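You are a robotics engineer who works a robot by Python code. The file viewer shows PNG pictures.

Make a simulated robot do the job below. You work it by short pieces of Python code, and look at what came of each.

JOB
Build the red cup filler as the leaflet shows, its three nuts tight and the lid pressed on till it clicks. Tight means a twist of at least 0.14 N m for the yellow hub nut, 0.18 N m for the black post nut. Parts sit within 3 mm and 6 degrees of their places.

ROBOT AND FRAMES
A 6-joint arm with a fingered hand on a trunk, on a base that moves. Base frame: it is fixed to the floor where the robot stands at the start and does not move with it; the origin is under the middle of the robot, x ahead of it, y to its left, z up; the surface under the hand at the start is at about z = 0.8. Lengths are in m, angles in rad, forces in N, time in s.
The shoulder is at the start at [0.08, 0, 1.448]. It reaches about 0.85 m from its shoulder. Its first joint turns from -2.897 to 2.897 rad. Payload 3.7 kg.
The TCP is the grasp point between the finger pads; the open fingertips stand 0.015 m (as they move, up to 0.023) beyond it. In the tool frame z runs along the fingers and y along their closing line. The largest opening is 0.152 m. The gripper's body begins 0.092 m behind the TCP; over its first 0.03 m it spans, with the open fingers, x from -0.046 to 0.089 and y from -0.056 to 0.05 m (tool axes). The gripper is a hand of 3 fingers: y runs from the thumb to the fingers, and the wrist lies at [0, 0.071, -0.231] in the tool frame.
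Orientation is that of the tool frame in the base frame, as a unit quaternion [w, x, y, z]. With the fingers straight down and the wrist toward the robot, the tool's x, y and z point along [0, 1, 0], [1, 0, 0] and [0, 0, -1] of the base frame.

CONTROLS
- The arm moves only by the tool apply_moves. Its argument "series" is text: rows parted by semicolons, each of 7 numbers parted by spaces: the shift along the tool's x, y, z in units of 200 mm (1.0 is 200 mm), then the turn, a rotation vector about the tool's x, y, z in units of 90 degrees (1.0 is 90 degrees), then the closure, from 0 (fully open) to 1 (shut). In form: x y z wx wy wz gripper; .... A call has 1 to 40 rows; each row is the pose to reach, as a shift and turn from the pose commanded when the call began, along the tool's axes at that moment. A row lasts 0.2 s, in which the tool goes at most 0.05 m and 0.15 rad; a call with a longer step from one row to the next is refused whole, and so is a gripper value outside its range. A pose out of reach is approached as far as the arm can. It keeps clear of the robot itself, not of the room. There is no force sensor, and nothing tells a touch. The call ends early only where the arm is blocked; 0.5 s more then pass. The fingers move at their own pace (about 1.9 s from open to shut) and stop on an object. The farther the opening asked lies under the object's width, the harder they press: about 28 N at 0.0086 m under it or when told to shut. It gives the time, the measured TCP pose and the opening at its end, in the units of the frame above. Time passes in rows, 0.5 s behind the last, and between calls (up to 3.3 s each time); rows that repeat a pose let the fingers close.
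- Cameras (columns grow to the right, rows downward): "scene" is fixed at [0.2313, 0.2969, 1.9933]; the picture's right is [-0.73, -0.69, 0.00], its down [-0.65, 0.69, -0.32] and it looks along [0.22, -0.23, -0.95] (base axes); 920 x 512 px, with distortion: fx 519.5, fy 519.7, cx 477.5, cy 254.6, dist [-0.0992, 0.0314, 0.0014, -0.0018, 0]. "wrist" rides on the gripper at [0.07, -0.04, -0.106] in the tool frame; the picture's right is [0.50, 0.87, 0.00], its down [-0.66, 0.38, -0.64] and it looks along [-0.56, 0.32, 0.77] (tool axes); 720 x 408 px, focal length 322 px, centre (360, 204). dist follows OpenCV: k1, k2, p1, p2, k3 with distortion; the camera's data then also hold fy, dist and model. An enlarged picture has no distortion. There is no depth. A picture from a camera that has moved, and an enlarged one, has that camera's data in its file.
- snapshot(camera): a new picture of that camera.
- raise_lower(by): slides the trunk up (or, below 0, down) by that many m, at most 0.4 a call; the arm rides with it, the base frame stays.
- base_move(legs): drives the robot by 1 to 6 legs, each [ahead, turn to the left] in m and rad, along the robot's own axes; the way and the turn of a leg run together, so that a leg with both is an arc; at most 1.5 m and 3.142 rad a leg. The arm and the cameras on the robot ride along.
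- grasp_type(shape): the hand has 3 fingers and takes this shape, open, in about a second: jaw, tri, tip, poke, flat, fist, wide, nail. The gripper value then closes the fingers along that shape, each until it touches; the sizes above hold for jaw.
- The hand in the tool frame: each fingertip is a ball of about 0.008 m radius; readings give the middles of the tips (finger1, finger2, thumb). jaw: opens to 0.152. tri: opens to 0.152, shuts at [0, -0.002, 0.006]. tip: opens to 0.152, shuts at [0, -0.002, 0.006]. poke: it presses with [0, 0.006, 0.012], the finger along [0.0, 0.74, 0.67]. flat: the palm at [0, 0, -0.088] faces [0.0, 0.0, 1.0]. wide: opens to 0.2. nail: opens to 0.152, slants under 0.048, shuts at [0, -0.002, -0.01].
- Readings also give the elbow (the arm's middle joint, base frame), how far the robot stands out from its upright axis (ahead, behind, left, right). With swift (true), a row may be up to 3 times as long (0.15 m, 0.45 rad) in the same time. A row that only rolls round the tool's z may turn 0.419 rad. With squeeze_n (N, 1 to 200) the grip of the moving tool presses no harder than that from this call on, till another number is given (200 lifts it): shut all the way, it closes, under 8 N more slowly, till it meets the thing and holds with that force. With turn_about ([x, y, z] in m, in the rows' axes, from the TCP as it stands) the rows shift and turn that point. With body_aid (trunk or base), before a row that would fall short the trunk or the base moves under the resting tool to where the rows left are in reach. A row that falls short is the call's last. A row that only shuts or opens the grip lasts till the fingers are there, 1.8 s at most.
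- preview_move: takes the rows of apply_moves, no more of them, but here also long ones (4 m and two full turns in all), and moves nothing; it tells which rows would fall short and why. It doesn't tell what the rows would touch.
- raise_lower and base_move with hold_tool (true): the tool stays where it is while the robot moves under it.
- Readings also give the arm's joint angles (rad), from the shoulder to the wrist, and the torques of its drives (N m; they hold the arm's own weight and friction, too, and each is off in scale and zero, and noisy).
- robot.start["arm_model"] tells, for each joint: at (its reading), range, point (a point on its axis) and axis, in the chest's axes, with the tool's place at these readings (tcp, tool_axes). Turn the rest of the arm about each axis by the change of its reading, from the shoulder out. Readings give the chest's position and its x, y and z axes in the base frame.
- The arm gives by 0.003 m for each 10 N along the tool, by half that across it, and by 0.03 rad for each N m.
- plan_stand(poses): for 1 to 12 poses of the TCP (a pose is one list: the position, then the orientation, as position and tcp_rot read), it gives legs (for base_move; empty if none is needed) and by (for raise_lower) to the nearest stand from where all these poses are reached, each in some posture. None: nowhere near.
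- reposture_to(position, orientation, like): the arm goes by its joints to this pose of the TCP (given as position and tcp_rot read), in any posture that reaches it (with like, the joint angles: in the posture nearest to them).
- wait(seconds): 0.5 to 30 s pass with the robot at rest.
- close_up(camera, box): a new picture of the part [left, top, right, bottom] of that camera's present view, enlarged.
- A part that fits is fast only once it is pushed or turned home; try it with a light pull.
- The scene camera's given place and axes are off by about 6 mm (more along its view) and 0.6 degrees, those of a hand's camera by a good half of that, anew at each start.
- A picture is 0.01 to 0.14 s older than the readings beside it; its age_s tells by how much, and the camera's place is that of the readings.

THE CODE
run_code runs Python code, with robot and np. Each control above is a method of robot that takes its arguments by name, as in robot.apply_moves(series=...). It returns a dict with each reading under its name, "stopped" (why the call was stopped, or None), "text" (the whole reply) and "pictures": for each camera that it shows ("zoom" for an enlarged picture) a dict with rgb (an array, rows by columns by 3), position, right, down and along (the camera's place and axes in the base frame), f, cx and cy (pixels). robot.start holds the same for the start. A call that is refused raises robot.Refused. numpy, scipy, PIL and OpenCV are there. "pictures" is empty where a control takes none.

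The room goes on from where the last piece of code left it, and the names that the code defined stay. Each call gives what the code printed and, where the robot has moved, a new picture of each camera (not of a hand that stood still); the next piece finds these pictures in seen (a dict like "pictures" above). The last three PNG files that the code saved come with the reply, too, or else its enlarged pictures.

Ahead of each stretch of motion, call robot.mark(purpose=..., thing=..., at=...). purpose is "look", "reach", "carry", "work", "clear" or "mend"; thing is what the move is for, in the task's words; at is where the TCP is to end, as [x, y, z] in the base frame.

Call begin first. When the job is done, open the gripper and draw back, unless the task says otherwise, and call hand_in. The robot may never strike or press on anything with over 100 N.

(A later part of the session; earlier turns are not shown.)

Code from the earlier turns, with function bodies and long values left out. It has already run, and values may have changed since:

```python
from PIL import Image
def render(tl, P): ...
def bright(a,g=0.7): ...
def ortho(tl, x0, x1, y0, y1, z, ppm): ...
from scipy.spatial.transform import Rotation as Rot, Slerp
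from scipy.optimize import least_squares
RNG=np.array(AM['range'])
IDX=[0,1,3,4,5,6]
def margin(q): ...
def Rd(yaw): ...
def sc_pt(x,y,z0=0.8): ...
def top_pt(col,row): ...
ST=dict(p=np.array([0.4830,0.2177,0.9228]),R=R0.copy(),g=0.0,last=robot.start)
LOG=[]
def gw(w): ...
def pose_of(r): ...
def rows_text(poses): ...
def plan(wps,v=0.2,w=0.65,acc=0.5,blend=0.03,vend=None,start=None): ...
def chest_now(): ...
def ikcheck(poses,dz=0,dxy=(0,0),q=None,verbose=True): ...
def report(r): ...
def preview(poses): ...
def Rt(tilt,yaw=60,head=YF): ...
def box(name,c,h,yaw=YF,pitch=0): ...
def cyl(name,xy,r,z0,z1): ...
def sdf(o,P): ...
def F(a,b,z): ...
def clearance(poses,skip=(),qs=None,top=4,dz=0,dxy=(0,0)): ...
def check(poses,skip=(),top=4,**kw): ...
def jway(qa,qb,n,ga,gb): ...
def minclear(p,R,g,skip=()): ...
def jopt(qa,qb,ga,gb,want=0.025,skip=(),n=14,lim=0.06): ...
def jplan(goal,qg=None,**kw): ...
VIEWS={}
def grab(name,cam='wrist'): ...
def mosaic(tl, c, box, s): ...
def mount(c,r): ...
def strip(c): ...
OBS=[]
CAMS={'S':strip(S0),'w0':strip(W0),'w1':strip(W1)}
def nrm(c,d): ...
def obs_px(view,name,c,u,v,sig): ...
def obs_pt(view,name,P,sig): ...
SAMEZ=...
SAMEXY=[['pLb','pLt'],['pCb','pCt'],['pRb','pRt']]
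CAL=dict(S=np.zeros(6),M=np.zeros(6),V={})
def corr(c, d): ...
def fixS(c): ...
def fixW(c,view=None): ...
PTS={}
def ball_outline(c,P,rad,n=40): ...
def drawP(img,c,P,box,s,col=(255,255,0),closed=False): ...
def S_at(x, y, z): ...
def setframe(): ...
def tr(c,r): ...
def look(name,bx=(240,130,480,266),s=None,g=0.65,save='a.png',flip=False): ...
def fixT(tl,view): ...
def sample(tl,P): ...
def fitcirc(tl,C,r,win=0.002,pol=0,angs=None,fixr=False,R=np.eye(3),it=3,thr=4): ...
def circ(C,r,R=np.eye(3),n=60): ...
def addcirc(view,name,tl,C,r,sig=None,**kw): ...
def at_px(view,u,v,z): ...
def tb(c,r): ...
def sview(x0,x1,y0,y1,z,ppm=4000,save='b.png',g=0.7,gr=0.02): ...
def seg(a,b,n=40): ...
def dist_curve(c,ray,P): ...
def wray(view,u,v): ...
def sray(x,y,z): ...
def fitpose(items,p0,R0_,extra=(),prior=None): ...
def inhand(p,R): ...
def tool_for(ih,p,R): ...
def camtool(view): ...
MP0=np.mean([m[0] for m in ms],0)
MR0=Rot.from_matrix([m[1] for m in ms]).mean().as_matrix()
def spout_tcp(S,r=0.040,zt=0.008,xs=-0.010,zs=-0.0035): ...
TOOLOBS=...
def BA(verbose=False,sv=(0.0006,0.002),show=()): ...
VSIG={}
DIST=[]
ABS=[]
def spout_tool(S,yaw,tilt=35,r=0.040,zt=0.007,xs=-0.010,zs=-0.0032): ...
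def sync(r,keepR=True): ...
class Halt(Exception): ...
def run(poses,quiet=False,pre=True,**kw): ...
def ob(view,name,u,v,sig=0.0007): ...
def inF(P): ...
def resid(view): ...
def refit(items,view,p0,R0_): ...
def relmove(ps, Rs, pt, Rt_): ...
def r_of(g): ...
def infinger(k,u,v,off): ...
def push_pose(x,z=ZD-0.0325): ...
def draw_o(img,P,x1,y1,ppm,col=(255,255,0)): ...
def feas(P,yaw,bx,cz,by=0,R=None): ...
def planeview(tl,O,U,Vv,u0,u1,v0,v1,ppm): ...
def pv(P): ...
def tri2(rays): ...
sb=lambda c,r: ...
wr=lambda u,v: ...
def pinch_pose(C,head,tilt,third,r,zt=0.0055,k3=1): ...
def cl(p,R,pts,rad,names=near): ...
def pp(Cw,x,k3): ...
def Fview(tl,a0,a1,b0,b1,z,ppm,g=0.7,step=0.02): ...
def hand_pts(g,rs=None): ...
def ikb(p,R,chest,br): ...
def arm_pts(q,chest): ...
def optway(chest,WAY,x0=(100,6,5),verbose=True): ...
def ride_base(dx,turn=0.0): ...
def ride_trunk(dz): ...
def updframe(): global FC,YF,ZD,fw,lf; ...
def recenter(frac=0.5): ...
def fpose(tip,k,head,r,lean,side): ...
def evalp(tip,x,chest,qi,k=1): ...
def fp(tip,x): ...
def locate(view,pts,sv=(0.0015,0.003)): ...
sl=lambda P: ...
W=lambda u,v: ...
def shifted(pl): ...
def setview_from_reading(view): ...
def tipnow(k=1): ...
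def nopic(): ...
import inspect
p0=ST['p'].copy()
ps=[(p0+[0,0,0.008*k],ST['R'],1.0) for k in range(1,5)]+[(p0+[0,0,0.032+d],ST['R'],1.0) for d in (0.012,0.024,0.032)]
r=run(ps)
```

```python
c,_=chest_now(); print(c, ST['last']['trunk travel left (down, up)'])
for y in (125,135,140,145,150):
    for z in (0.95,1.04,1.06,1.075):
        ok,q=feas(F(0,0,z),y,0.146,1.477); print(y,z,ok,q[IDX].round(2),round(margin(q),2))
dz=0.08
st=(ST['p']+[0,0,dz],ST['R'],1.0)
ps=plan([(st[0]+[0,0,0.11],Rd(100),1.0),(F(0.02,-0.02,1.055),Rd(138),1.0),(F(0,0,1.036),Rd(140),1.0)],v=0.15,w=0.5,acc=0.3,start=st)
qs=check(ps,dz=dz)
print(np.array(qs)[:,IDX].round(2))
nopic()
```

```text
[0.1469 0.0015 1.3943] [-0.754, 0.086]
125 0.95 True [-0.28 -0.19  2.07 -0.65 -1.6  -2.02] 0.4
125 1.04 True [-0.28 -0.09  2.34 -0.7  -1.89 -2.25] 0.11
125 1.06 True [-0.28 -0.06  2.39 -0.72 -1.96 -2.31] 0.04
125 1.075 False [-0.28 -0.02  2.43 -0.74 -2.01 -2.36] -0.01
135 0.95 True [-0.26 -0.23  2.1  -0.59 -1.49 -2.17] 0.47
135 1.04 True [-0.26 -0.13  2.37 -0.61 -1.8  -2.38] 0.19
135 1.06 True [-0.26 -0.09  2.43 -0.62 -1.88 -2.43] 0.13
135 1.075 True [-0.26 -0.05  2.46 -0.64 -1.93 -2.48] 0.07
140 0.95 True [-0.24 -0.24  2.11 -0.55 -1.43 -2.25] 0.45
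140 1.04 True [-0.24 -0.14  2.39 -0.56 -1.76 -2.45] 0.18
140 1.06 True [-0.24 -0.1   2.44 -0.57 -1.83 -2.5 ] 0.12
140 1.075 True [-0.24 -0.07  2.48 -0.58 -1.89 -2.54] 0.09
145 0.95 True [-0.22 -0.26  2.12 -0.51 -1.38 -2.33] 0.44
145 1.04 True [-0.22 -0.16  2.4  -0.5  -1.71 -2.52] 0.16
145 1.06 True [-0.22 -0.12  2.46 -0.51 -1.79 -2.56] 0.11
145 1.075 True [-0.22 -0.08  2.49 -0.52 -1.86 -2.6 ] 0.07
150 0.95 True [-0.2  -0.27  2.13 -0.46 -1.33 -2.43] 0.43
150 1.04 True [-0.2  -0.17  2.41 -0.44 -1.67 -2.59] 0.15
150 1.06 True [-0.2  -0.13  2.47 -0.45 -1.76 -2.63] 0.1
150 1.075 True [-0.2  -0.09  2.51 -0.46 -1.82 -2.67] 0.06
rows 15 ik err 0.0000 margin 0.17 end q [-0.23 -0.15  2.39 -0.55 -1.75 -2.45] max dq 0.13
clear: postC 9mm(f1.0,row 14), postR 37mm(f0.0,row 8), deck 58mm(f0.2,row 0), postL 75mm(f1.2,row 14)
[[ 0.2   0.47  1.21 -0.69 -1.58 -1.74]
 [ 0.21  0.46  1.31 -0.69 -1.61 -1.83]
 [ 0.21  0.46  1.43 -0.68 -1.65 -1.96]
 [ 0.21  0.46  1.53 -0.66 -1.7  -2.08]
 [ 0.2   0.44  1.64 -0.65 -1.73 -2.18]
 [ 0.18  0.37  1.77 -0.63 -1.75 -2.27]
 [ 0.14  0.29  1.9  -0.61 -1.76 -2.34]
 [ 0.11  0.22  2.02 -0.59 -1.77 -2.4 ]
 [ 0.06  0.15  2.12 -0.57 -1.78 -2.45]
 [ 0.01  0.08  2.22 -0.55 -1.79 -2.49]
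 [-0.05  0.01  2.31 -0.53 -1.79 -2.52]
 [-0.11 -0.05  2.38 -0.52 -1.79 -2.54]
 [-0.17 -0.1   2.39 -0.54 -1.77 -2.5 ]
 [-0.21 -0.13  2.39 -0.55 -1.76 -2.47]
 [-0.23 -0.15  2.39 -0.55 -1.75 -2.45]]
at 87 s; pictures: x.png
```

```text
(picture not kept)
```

```python
T={'wdisc':(0.438,0.342,0.825),'cup0':(0.3935,0.2337,0.83),'cup2':(0.521,0.214,0.83),'cup3':(0.6365,0.3435,0.83),'cup4':(0.678,-0.364,0.83),'cup5':(0.785,-0.376,0.83),'bdisc':(0.7296,-0.2387,0.81),'pin':(0.591,-0.195,0.88),'ynut':(0.5966,-0.2427,0.815),'front':F(-0.05,0,0.985),'fronthi':F(-0.05,0,1.04),'hubhi':F(0,0,1.06),'pinhi':F(-0.064,-0.037,1.09)}
for bx in (0.03,0.07,0.11,0.146):
    print('base',bx)
    for n,P in T.items():
        s=''
        for cz in (1.475,1.42,1.36,1.30,1.22):
            az=np.degrees(np.arctan2(P[1],P[0]-bx))
            ys=[y for y in range(60,181,15) if feas(P,az+y,bx,cz)[0]]
            s+=' | %.2f: %s'%(cz,'%d..%d'%(az+ys[0],az+ys[-1]) if ys else '-')
        print('  ',n,s)
nopic()
```

```text
base 0.03
   wdisc  | 1.48: 174..219 | 1.42: 144..204 | 1.36: 99..204 | 1.30: 129..204 | 1.22: 144..204
   cup0  | 1.48: 92..212 | 1.42: 107..212 | 1.36: 122..197 | 1.30: 137..197 | 1.22: 167..197
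   cup2  | 1.48: 143..188 | 1.42: 113..188 | 1.36: 83..188 | 1.30: 113..188 | 1.22: 128..188
   cup3  | 1.48: - | 1.42: - | 1.36: - | 1.30: - | 1.22: 164..194
   cup4  | 1.48: - | 1.42: - | 1.36: - | 1.30: - | 1.22: -
   cup5  | 1.48: - | 1.42: - | 1.36: - | 1.30: - | 1.22: -
   bdisc  | 1.48: - | 1.42: - | 1.36: - | 1.30: - | 1.22: -
   pin  | 1.48: 100..145 | 1.42: 70..145 | 1.36: 55..145 | 1.30: 55..145 | 1.22: 85..145
   ynut  | 1.48: - | 1.42: 141..141 | 1.36: 96..141 | 1.30: 66..141 | 1.22: 36..141
   front  | 1.48: 106..166 | 1.42: 121..166 | 1.36: 136..166 | 1.30: - | 1.22: -
   fronthi  | 1.48: 121..166 | 1.42: 136..166 | 1.36: - | 1.30: - | 1.22: -
   hubhi  | 1.48: 120..165 | 1.42: 135..165 | 1.36: - | 1.30: - | 1.22: -
   pinhi  | 1.48: 131..161 | 1.42: - | 1.36: - | 1.30: - | 1.22: -
base 0.07
   wdisc  | 1.48: 162..222 | 1.42: 117..222 | 1.36: 117..207 | 1.30: 132..207 | 1.22: 162..207
   cup0  | 1.48: 95..215 | 1.42: 110..215 | 1.36: 140..215 | 1.30: 155..200 | 1.22: 170..200
   cup2  | 1.48: 115..190 | 1.42: 85..190 | 1.36: 100..190 | 1.30: 130..190 | 1.22: 145..190
   cup3  | 1.48: - | 1.42: - | 1.36: - | 1.30: 166..196 | 1.22: 151..196
   cup4  | 1.48: - | 1.42: - | 1.36: - | 1.30: - | 1.22: 119..134
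   cup5  | 1.48: - | 1.42: - | 1.36: - | 1.30: - | 1.22: -
   bdisc  | 1.48: - | 1.42: - | 1.36: - | 1.30: - | 1.22: 115..145
   pin  | 1.48: 69..144 | 1.42: 39..144 | 1.36: 54..144 | 1.30: 69..144 | 1.22: 99..129
   ynut  | 1.48: - | 1.42: 95..140 | 1.36: 65..140 | 1.30: 35..140 | 1.22: 65..140
   front  | 1.48: 106..166 | 1.42: 121..166 | 1.36: 151..166 | 1.30: - | 1.22: -
   fronthi  | 1.48: 121..166 | 1.42: 151..166 | 1.36: - | 1.30: - | 1.22: -
   hubhi  | 1.48: 120..165 | 1.42: 150..165 | 1.36: - | 1.30: - | 1.22: -
   pinhi  | 1.48: 145..145 | 1.42: - | 1.36: - | 1.30: - | 1.22: -
base 0.11
   wdisc  | 1.48: 136..226 | 1.42: 106..226 | 1.36: 121..211 | 1.30: 151..211 | 1.22: 166..211
   cup0  | 1.48: 99..219 | 1.42: 129..219 | 1.36: 144..219 | 1.30: 159..219 | 1.22: 189..204
   cup2  | 1.48: 87..192 | 1.42: 87..192 | 1.36: 117..192 | 1.30: 132..192 | 1.22: 162..192
   cup3  | 1.48: - | 1.42: - | 1.36: 168..198 | 1.30: 138..198 | 1.22: 123..198
   cup4  | 1.48: - | 1.42: - | 1.36: - | 1.30: 102..132 | 1.22: 87..132
   cup5  | 1.48: - | 1.42: - | 1.36: - | 1.30: - | 1.22: -
   bdisc  | 1.48: - | 1.42: - | 1.36: - | 1.30: 113..143 | 1.22: 83..143
   pin  | 1.48: 37..142 | 1.42: 37..142 | 1.36: 67..142 | 1.30: 82..142 | 1.22: 97..127
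   ynut  | 1.48: 108..138 | 1.42: 63..138 | 1.36: 33..138 | 1.30: 48..138 | 1.22: 63..123
   front  | 1.48: 106..136 | 1.42: 121..166 | 1.36: - | 1.30: - | 1.22: -
   fronthi  | 1.48: 121..166 | 1.42: - | 1.36: - | 1.30: - | 1.22: -
   hubhi  | 1.48: 135..165 | 1.42: 165..165 | 1.36: - | 1.30: - | 1.22: -
   pinhi  | 1.48: - | 1.42: - | 1.36: - | 1.30: - | 1.22: -
base 0.146
   wdisc  | 1.48: 124..229 | 1.42: 109..229 | 1.36: 139..229 | 1.30: 154..214 | 1.22: 184..214
   cup0  | 1.48: 103..223 | 1.42: 133..223 | 1.36: 148..223 | 1.30: 163..223 | 1.22: 193..208
   cup2  | 1.48: 89..209 | 1.42: 104..194 | 1.36: 119..194 | 1.30: 134..194 | 1.22: 164..194
   cup3  | 1.48: - | 1.42: 185..200 | 1.36: 140..200 | 1.30: 125..200 | 1.22: 125..200
   cup4  | 1.48: - | 1.42: - | 1.36: 115..130 | 1.30: 85..130 | 1.22: 55..130
   cup5  | 1.48: - | 1.42: - | 1.36: - | 1.30: - | 1.22: -
   bdisc  | 1.48: - | 1.42: - | 1.36: 112..142 | 1.30: 82..142 | 1.22: 52..142
   pin  | 1.48: 36..141 | 1.42: 51..141 | 1.36: 66..141 | 1.30: 81..126 | 1.22: 111..126
   ynut  | 1.48: 76..136 | 1.42: 31..136 | 1.36: 31..136 | 1.30: 46..136 | 1.22: 76..121
   front  | 1.48: 106..106 | 1.42: 136..136 | 1.36: - | 1.30: - | 1.22: -
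   fronthi  | 1.48: 136..136 | 1.42: - | 1.36: - | 1.30: - | 1.22: -
   hubhi  | 1.48: 135..165 | 1.42: - | 1.36: - | 1.30: - | 1.22: -
   pinhi  | 1.48: - | 1.42: - | 1.36: - | 1.30: - | 1.22: -
at 87 s; pictures: x.png
```

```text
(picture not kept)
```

```python
robot.mark(purpose='carry',thing='brass washer',at=[float(v) for v in F(0,0,1.036)])
ride_trunk(0.08)
dxb=-0.076
tgt=F(0,0,1.052)-[dxb,0,0]
ps=plan([(ST['p']+[0,0,0.115],Rd(100),1.0),(tgt,Rd(135),1.0)],v=0.15,w=0.5,acc=0.3)
check(ps); run(ps)
ride_base(dxb)
ps=plan([(F(0,0,1.034),Rd(135),1.0)],v=0.08)
check(ps); r=run(ps)
img=look('w34',(240,110,480,280),save='a.png')
```

```text
t 88.3 pos [ 0.6642 -0.1541  0.9402] err mm [1.3 2.9 1.5] rot err deg [-0.01 -0.11 -0.22] w 0.0253 stopped None
chest [0.1459 0.0003 1.4723]
rows 13 ik err 0.0000 margin 0.20 end q [-0.18  0.11  2.18 -0.58 -1.81 -2.45] max dq 0.13
clear: postC 52mm(f0.1,row 12), deck 57mm(f0.2,row 0), postR 60mm(f0.1,row 7), postL 72mm(f1.1,row 12)
t 91.4 pos [0.5619 0.0069 1.0536] err mm [-0.2  1.5  1.6] rot err deg [ 0.06  0.15 -0.18] w 0.0255 stopped None
t 93.0 pos [0.4847 0.0062 1.0545] err mm [0.1 0.6 0.3] rot err deg [ 0.1   0.09 -0.18] w 0.0255 stopped None
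chest [0.0679 0.0006 1.4742] [0.0677, -0.0004, 0.012]
rows 2 ik err 0.0000 margin 0.24 end q [-0.18  0.08  2.13 -0.57 -1.74 -2.4 ] max dq 0.03
clear: postC 7mm(f1.0,row 1), postL 72mm(f1.2,row 1), deck 75mm(f0.0,row 1), postR 75mm(f2.2,row 1)
t 93.9 pos [0.4862 0.0059 1.0332] err mm [ 0.1  0.5 -0.8] rot err deg [ 0.17  0.19 -0.18] w 0.0258 stopped None
w34 mount [ 0.0695 -0.0394 -0.1042]
at 94 s; pictures: scene, wrist, a.png
```

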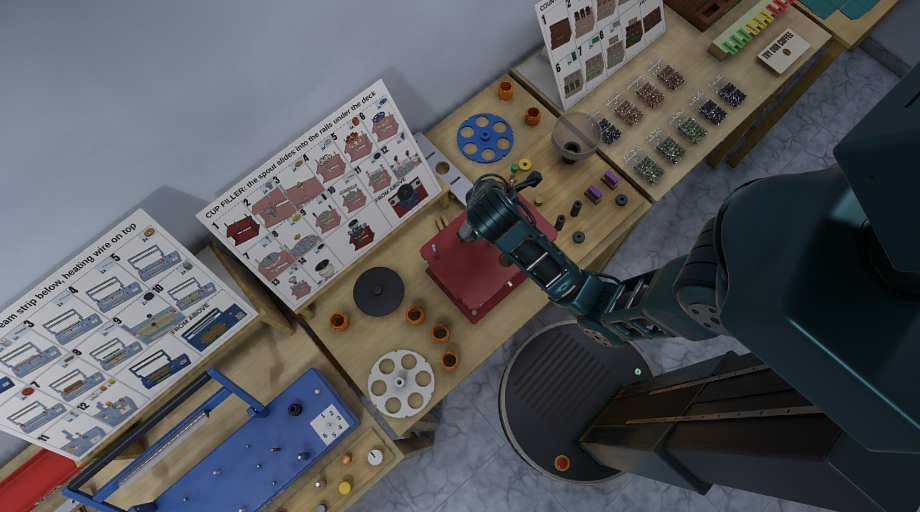

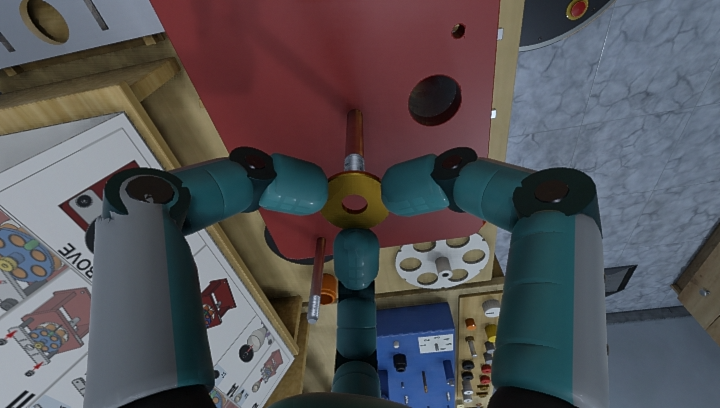

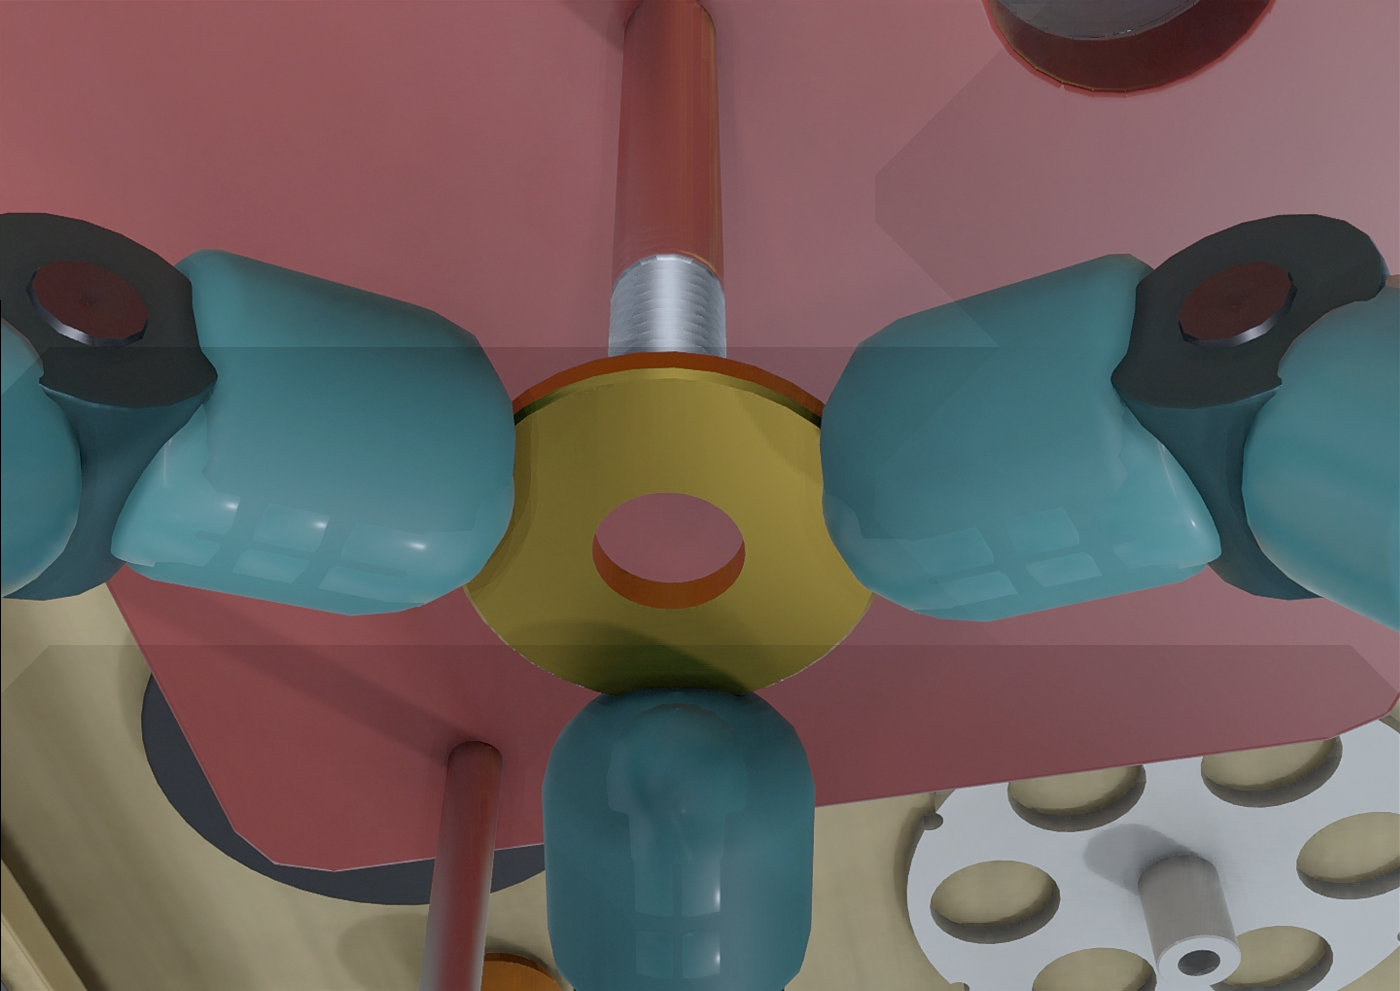

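```python
img=look('w34b',(240,0,480,340),s=3,save=None)
V=VIEWS['w34b']
for n in ['pCb','pCt','pLb','pLt','hole','pinhole']: print(n,PTS[n],inF(PTS[n]))
addcirc('w34b','hole',V['tl'],PTS['hole'],0.016,win=0.003)
addcirc('w34b','pinhole',V['tl'],PTS['pinhole'],0.0035,win=0.002)
c=fixW(V['c'],'w34b'); im=img.copy()
for n,r_ in [('pCb',0.005),('pCt',0.005),('pLb',0.004),('pLt',0.004),('hole',0.016),('pinhole',0.0035)]: drawP(im,c,circ(PTS[n],r_),V['bx'],V['s'])
Image.fromarray(im).save('a.png')
print(TOOLOBS, SAMEZ,SAMEXY,DIST,ABS,VSIG)
```

```text
w34b mount [ 0.0695 -0.0394 -0.1042]
pCb [0.4861 0.0054 0.9496] [ 0.02 -0.01  0.  ]
pCt [0.4861 0.0054 1.0176] [ 0.03 -0.02 68.04]
pLb [0.5441 0.106  0.9496] [ 49.94 104.76   0.02]
pLt [0.5441 0.106  1.0248] [ 49.94 104.77  75.24]
hole [0.4364 0.0095 0.9495] [-49.83   0.14  -0.07]
pinhole [ 0.4195 -0.0262  0.9496] [-63.84 -36.74  -0.04]
w34b hole [0.4377 0.0108 0.9495] r 0.0162 inl 0.83
w34b pinhole [ 0.4205 -0.0249  0.9496] r 0.0034 inl 0.98
[(array([-0.0407,  0.0235,  0.    ]), 0, 357.0, 0.5), (array([-0.0156,  0.009 , -0.005 ]), 0, 356.4, 0.5), (array([-0.039 ,  0.0225, -0.06  ]), 0, 356.2, 0.7), (array([-0.0693,  0.04  ,  0.    ]), 0, 357.1, 0.5)] [['pLb', 'pCb', 'pRb', 'pinhole', 'hole'], ['cup0', 'cup1', 'cup2', 'cup3', 'cup4', 'cup5'], ['boltL', 'boltR'], ['lipL', 'lipR'], ['pLt', 'pRt'], ['sp1', 'sp2'], ['brh', 'brh2', 'brc'], ['wiL', 'wiR', 'woL', 'woR']] [['pLb', 'pLt'], ['pCb', 'pCt'], ['pRb', 'pRt']] [] [] {'w10': (0.002, 0.003), 'w15': (0.001, 0.002), 'w16': (0.002, 0.003), 'w17': (0.001, 0.002)}
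at 94 s; pictures: a.png
```

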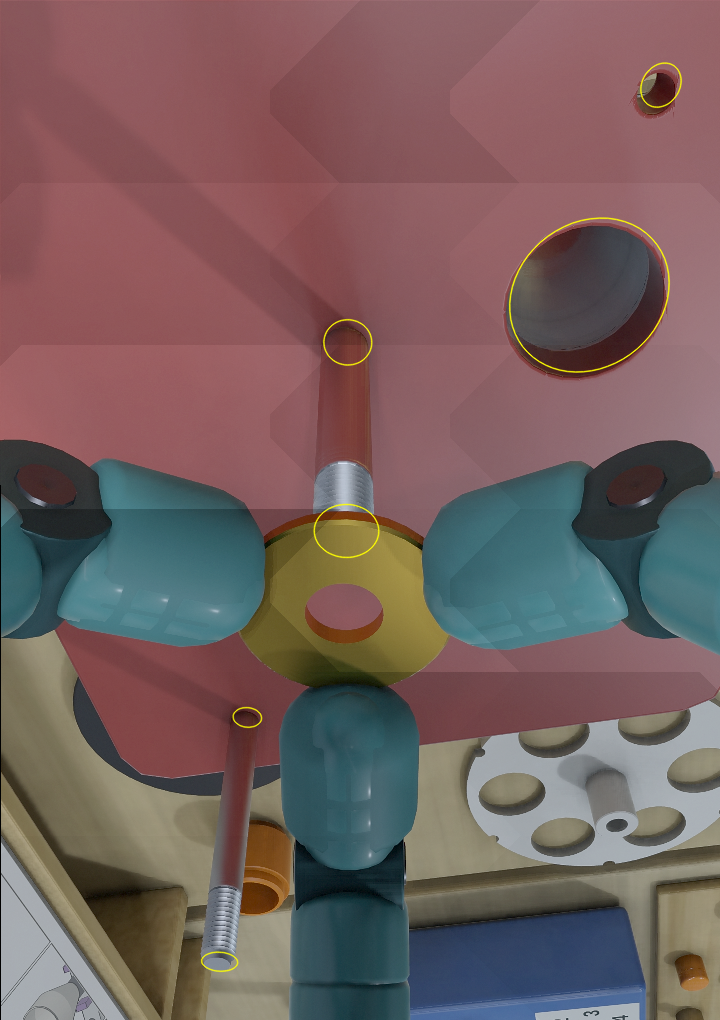

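```python
def reloc(view,sv=(0.0015,0.003)):
    ob_=[o for o in OBS if o[0]==view]; P=np.array([PTS[o[1]] for o in ob_]); X=np.array([o[2:4] for o in ob_]); sg=np.array([o[4] for o in ob_])[:,None]
    def res(x):
        c=corr(CAMS[view],CAL['M']+x); d=P-c['position']; Z=d@c['along']
        return np.r_[((np.stack([d@c['right']/Z,d@c['down']/Z],1)-X)/sg).ravel(),x[:3]/sv[0],x[3:]/sv[1]]
    s=least_squares(res,np.zeros(6),x_scale=0.001); CAL['V'][view]=s.x; VSIG[view]=sv; print(view,'V',s.x); resid(view)
def crop(view,P,half=0.012,ppm=None,z=None,g=0.65,marks=(),size=500):
    # ortho crop round P
    tl=fixT(VIEWS[view]['tl'],view); ppm=size/(2*half)
    im=bright(ortho(tl,P[0]-half,P[0]+half,P[1]-half,P[1]+half,P[2],ppm),g)
    for C,r in marks: draw_o(im,circ(C,r),P[0]+half,P[1]+half,ppm)
    return im
reloc('w34b')
ims=[crop('w34b',PTS[n],marks=[(PTS[n],r_)]) for n,r_ in [('pCb',0.005),('pLb',0.004),('pLt',0.004)]]
p,R=camtool('w34b'); print(p)
W0=p+[0,0,0.0045]
ims.append(crop('w34b',W0,0.02,marks=[(W0,0.0055),(W0,0.0158)]))
Image.fromarray(np.vstack([np.hstack(ims[:2]),np.hstack(ims[2:])])).save('a.png')
```

```text
w34b V [ 0.0007 -0.0013 -0.0002  0.0005  0.0018 -0.0017]
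w34b hole(0.1,0.0) pinhole(-0.1,-0.0)
[0.4851 0.0064 1.0314]
Traceback (most recent call last):
  File "code102", line 18, in <module>
    Image.fromarray(np.vstack([np.hstack(ims[:2]),np.hstack(ims[2:])])).save('a.png')
                                                  ~~~~~~~~~^^^^^^^^^
ValueError: all the input array dimensions except for the concatenation axis must match exactly, but along dimension 0, the array at index 0 has size 501 and the array at index 1 has size 500
at 94 s; pictures: none, as the robot has not moved
```

```python
def sheet(ims,nc=2,save='a.png'):
    h=min(i.shape[0] for i in ims); w=min(i.shape[1] for i in ims); ims=[i[:h,:w] for i in ims]
    while len(ims)%nc: ims.append(np.zeros_like(ims[0]))
    Image.fromarray(np.vstack([np.hstack(ims[i:i+nc]) for i in range(0,len(ims),nc)])).save(save)
sheet(ims)
print(MP0,MR0)
```

```text
[ 0.0705 -0.0405 -0.1052] [[ 0.5013 -0.6628 -0.5562]
 [ 0.8652  0.383   0.3235]
 [-0.0014 -0.6435  0.7655]]
at 94 s; pictures: a.png
```

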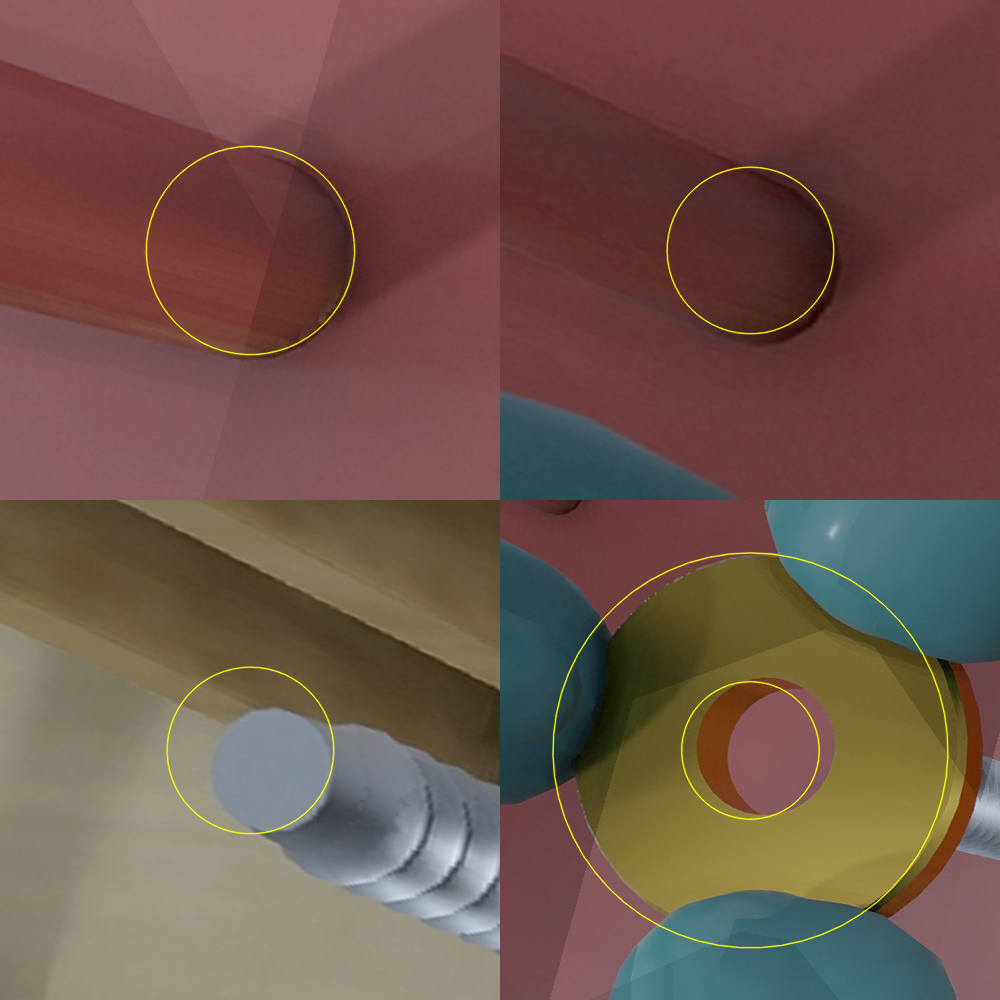

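```python
def obc(view,name,du,dv,half=0.012,size=500,sig=0.0007):
    ppm=size/(2*half); P=PTS[name]+[-dv/ppm,-du/ppm,0]; c=fixW(CAMS[view],view)
    OBS[:]=[o for o in OBS if not(o[0]==view and o[1]==name)]; OBS.append((view,name,*nrm(c,P-c['position']),sig))
obc('w34b','pLt',22,20); obc('w34b','pLb',7,8); obc('w34b','pCb',0,5)
reloc('w34b')
def toolview(view):
    # tiles expressed in the tool frame (camera fixed to the tool)
    V=VIEWS[view]; c0=V['c']; Rc0=Rot.from_matrix(np.stack([c0['right'],c0['down'],c0['along']],1)).as_matrix()
    cm=corr(dict(position=MP0.copy(),right=MR0[:,0],down=MR0[:,1],along=MR0[:,2]),CAL['M']); Rm=np.stack([cm['right'],cm['down'],cm['along']],1)
    D=Rm@Rc0.T; out=[]
    for t in V['tl']:
        o=dict(t); o['position']=cm['position']
        for k in ('right','down','along'): o[k]=D@t[k]
        out.append(o)
    return out
def toolpose(view):
    c=fixW(CAMS[view],view); Rc=np.stack([c['right'],c['down'],c['along']],1)
    cm=corr(dict(position=MP0.copy(),right=MR0[:,0],down=MR0[:,1],along=MR0[:,2]),CAL['M']); Rm=np.stack([cm['right'],cm['down'],cm['along']],1)
    R=Rc@Rm.T; return c['position']-R@cm['position'],R
for v in ('w32','w33','w34b'):
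    tv=toolview(v)
    for z in (-0.0045,-0.006):
        C,r,fr,sd=fitcirc(tv,[0.001,-0.001,z],0.0055,win=0.0015,angs=np.r_[50:250:3.0]); print(v,z,'hole',(C*1000).round(2),round(r*1000,3),fr)
        C,r,fr,sd=fitcirc(tv,C,0.0152,win=0.001,angs=np.r_[60:125:2.0,175:240:2.0,310:350:2.0]); print(v,z,'outer',(C*1000).round(2),round(r*1000,3),fr)
print(toolpose('w34b'),camtool('w34b'),ST['p'])
tv=toolview('w34b')
A,B=np.meshgrid(np.linspace(-.022,.022,800),np.linspace(-.022,.022,800),indexing='ij')
sheet([bright(render(toolview(v),np.stack([A,B,A*0-0.0045],-1)),0.7) for v in ('w32','w34b')])
```

```text
w34b V [ 0.0003 -0.0011 -0.001  -0.      0.0023 -0.0008]
w34b hole(0.2,-0.1) pinhole(-0.1,0.1) pLt(-0.1,0.1) pLb(0.1,-0.1) pCb(0.0,-0.0)
w32 -0.0045 hole [ 2.47 -0.52 -4.5 ] 5.402 0.7014925373134329
w32 -0.0045 outer [ 1.64 -0.16 -4.5 ] 16.073 0.3488372093023256
w32 -0.006 hole [ 1.26  0.3  -6.  ] 5.237 0.9701492537313433
w32 -0.006 outer [ 1.41  0.05 -6.  ] 15.283 0.8372093023255814
w33 -0.0045 hole [ 0.85 -0.93 -4.5 ] 5.585 1.0
w33 -0.0045 outer [ 1.18 -1.04 -4.5 ] 15.614 0.8372093023255814
w33 -0.006 hole [ 1.96 -1.54 -6.  ] 5.505 1.0
w33 -0.006 outer [ 2.28 -1.63 -6.  ] 15.391 0.8604651162790697
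w34b -0.0045 hole [ 0.63 -1.01 -4.5 ] 5.516 0.9850746268656716
w34b -0.0045 outer [ 1.11 -1.08 -4.5 ] 15.618 0.8604651162790697
w34b -0.006 hole [ 1.74 -1.62 -6.  ] 5.434 0.9850746268656716
w34b -0.006 outer [ 2.21 -1.68 -6.  ] 15.389 0.872093023255814
(array([0.4853, 0.0061, 1.0322]), array([[-0.7096, -0.7046, -0.0053],
       [-0.7046,  0.7096,  0.0029],
       [ 0.0017,  0.0057, -1.    ]])) (array([0.4853, 0.0061, 1.0322]), array([[-0.7096, -0.7046, -0.0053],
       [-0.7046,  0.7096,  0.0029],
       [ 0.0017,  0.0057, -1.    ]])) [0.4861 0.0054 1.034 ]
at 94 s; pictures: a.png
```

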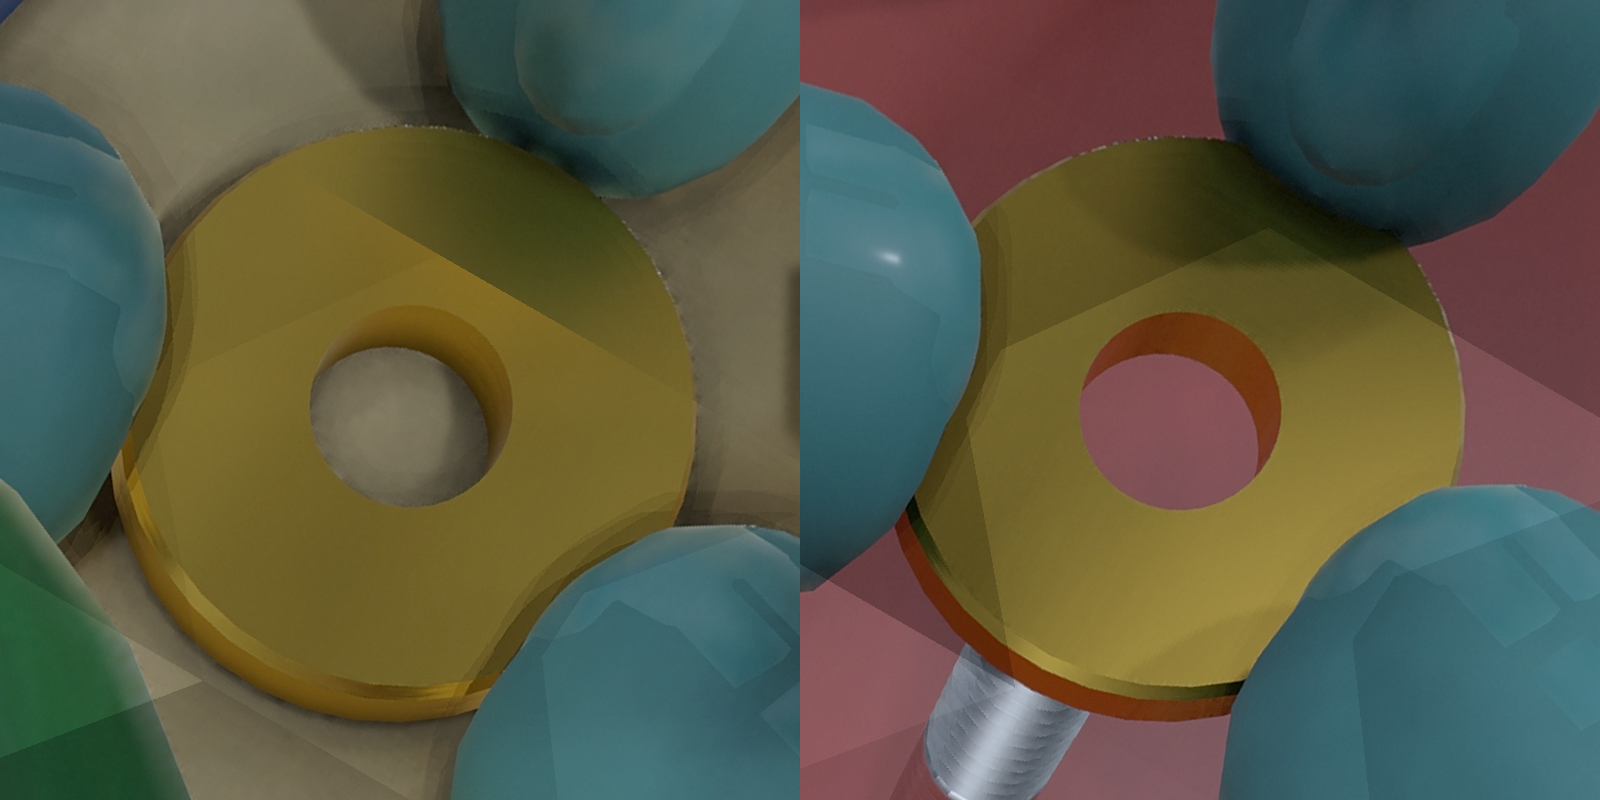

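```python
pt,Rt_=toolpose('w34b'); Wc=pt+Rt_@[0.0005,-0.001,-0.0045]
d=PTS['pCt']-Wc; d[2]=0; print(d)
robot.mark(purpose='carry',thing='brass washer',at=[float(v) for v in F(0,0,0.951)])
p1=ST['p']+d
ps=plan([(p1+[0,0,-0.008],None,1.0,0.04),(p1+[0,0,-0.028],None,1.0,0.025)],v=0.04)
check(ps,skip=('postC',)); r=run(ps); print(r['fingertips'])
img=look('w35',(240,0,480,340),s=3.5,save='a.png')
```

```text
[0.0005 0.0004 0.    ]
rows 6 ik err 0.0000 margin 0.29 end q [-0.18  0.04  2.06 -0.56 -1.65 -2.35] max dq 0.02
clear: deck 47mm(f0.0,row 5), postL 57mm(f1.2,row 5), railL 62mm(f1.0,row 5), postR 62mm(f2.2,row 5)
t 95.4 pos [0.487  0.0079 1.0149] err mm [0.4 2.  8.9] rot err deg [ 0.11 -0.57 -0.18] w 0.0295 stopped None
[[0.0177, 0.0113, -0.013], [-0.0182, 0.0097, -0.0104], [0.0003, -0.0225, -0.0113]]
w35 mount [ 0.0706 -0.0398 -0.1034]
at 95 s; pictures: scene, wrist, a.png
```

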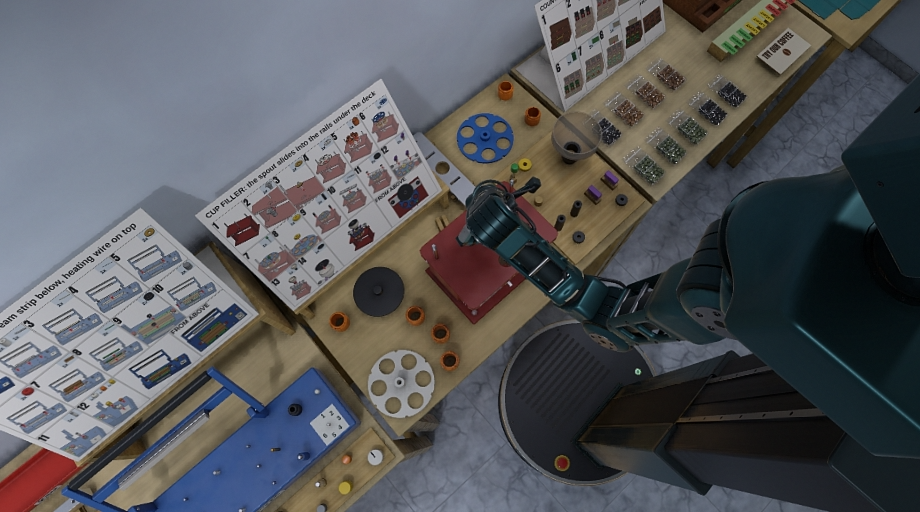

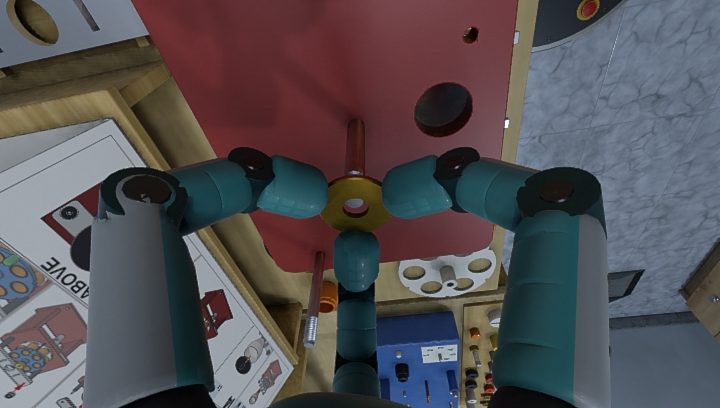

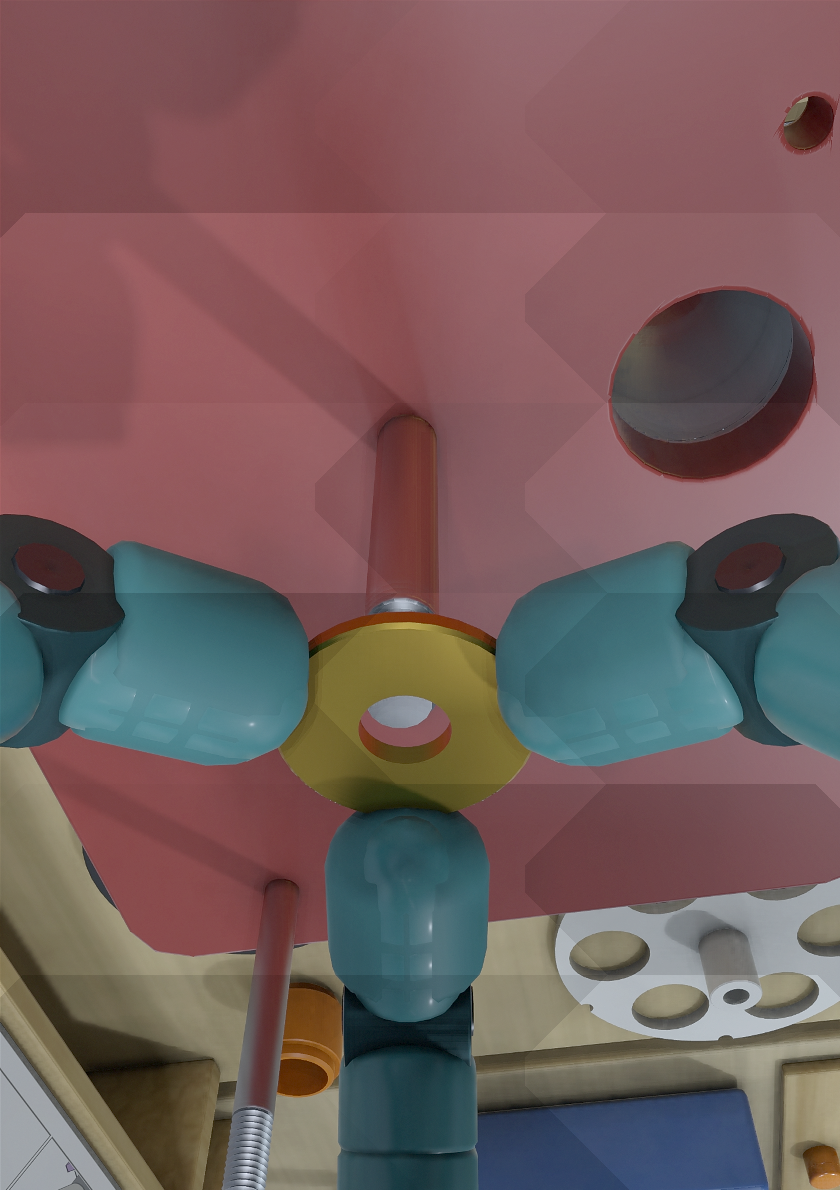

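```python
V=VIEWS['w35']; print(ST['last']['joint torques'], LOG[-2][2]['joint torques'])
CAL['V']['w35']=CAL['V']['w34b'].copy()
addcirc('w35','hole',V['tl'],PTS['hole'],0.016,win=0.003)
addcirc('w35','pinhole',V['tl'],PTS['pinhole'],0.0035,win=0.002)
reloc('w35')
pt,Rt_=toolpose('w35'); print(pt)
ims=[crop('w35',PTS[n],marks=[(PTS[n],r_)]) for n,r_ in [('pCb',0.005),('pLb',0.004),('pCt',0.004)]]
tv=toolview('w35')
for z in (-0.0045,):
    C,r,fr,sd=fitcirc(tv,[0.001,-0.001,z],0.0055,win=0.002,angs=np.r_[50:250:3.0]); print(z,'hole',(C*1000).round(2),round(r*1000,3),fr, pt+Rt_@C)
W0=pt+Rt_@C
ims.append(crop('w35',W0,0.02,marks=[(W0,0.0055),(W0,0.0158)]))
sheet(ims)
```

```text
[-0.34, 0.35, 0.78, -2.04, -0.08, -0.53, 0.04] [-1.45, 8.88, 1.1, 2.92, -0.64, 0.53, 0.17]
w35 hole [0.4366 0.008  0.9495] r 0.0162 inl 0.80
w35 pinhole [ 0.4196 -0.0277  0.9496] r 0.0034 inl 0.93
w35 V [ 0.0011 -0.0002  0.0003 -0.      0.0011 -0.0002]
w35 hole(0.0,-0.0) pinhole(-0.0,0.0)
[0.4856 0.0084 1.0126]
-0.0045 hole [ 1.28 -0.81 -4.5 ] 5.43 0.8656716417910447 [0.4853 0.007  1.0171]
at 95 s; pictures: a.png
```

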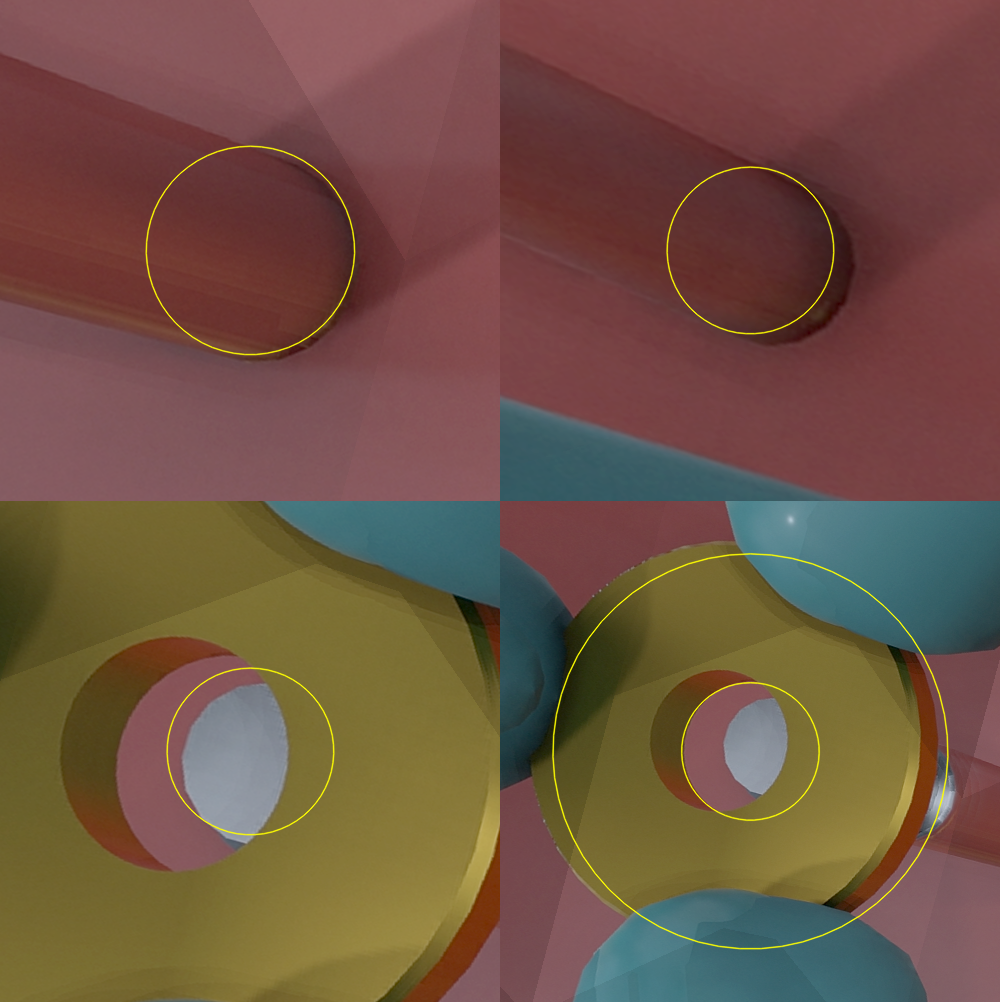

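```python
robot.mark(purpose='mend',thing='brass washer',at=[float(v) for v in F(0,0,1.011)])
p=ST['p'].copy(); R=ST['R']
d=np.array([0,-0.0013,0])
ps=[(p+[0,0,0.006],R,1.0),(p+[0,0,0.0105]+d*0.5,R,1.0),(p+[0,0,0.0105]+d,R,1.0),(p+[0,0,0.008]+d,R,1.0),(p+[0,0,0.005]+d,R,1.0),(p+[0,0,0.003]+d,R,1.0)]
r=run(ps); print(r['fingertips'],r['joint torques'])
img=look('w36',(290,130,430,270),s=6,save='a.png')
```

```text
t 97.1 pos [0.4868 0.0053 1.0091] err mm [0.2 0.7 0.1] rot err deg [ 0.12  0.3  -0.23] w 0.0255 stopped None
[[0.0181, 0.0099, -0.0107], [-0.0168, 0.0102, -0.0103], [0.0001, -0.0216, -0.0101]] [-1.42, 7.95, 0.8, 2.84, -0.74, 0.55, 0.22]
w36 mount [ 0.0703 -0.0397 -0.1056]
at 97 s; pictures: scene, wrist, a.png
```

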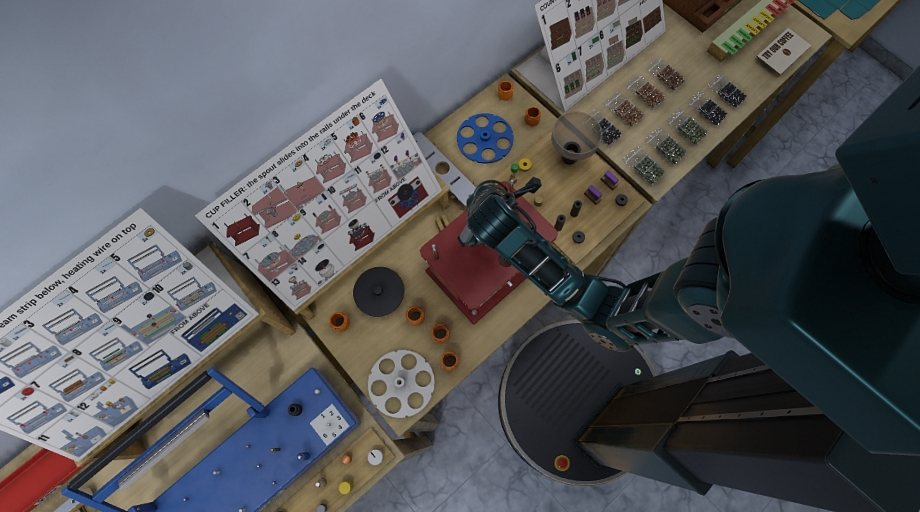

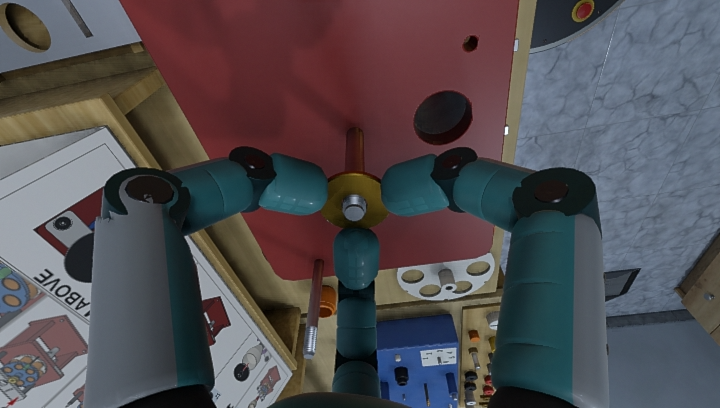

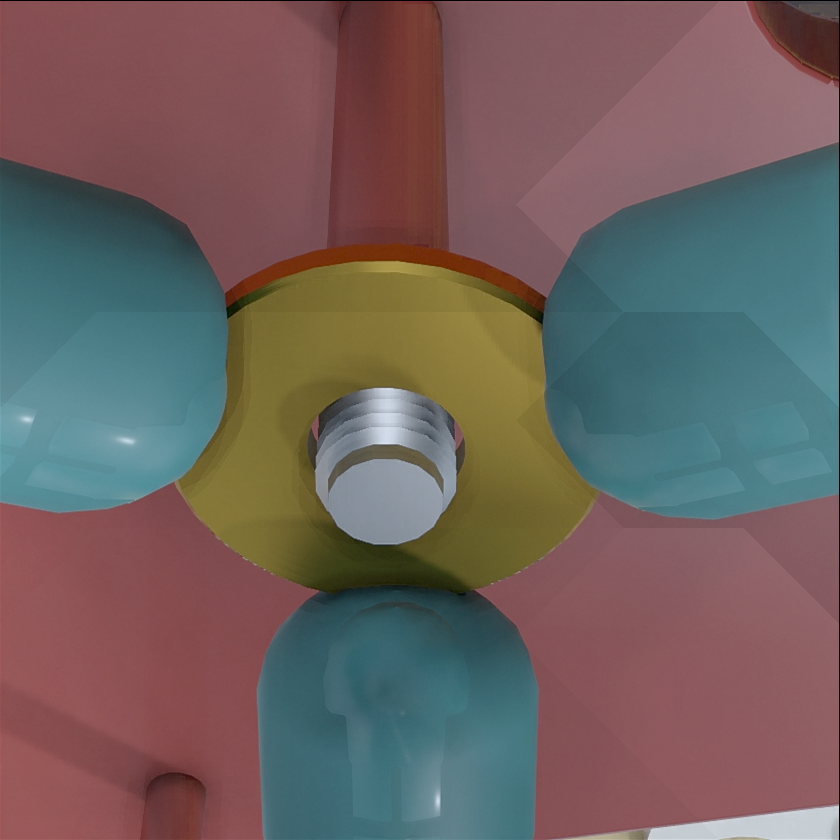

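```python
robot.mark(purpose='carry',thing='brass washer',at=[float(v) for v in F(0,0,0.951)])
p=ST['p'].copy()
ps=plan([(np.r_[p[:2]+[0,0.0002],0.9515],None,1.0)],v=0.05,acc=0.2)
check(ps,skip=('postC',)); r=run(ps); print(r['fingertips'],r['joint torques'])
img=look('w37',(260,110,460,290),s=5,save='a.png')
```

```text
rows 7 ik err 0.0000 margin 0.37 end q [-0.18 -0.    1.9  -0.56 -1.47 -2.24] max dq 0.03
clear: deck -8mm(f0.0,row 6), flange 11mm(f0.0,row 6), railL 12mm(f1.0,row 6), railR 14mm(f0.0,row 6)
t 98.8 pos [0.4844 0.0063 0.9528] err mm [-2.2  1.5  1.3] rot err deg [ 0.12  0.3  -0.33] w 0.0255 stopped None
[[0.0181, 0.0099, -0.0107], [-0.0168, 0.0102, -0.0103], [0.0001, -0.0216, -0.0101]] [-0.69, 6.36, 1.2, 2.54, -0.91, 0.09, -0.08]
w37 mount [ 0.0692 -0.0412 -0.1049]
at 99 s; pictures: scene, wrist, a.png
```

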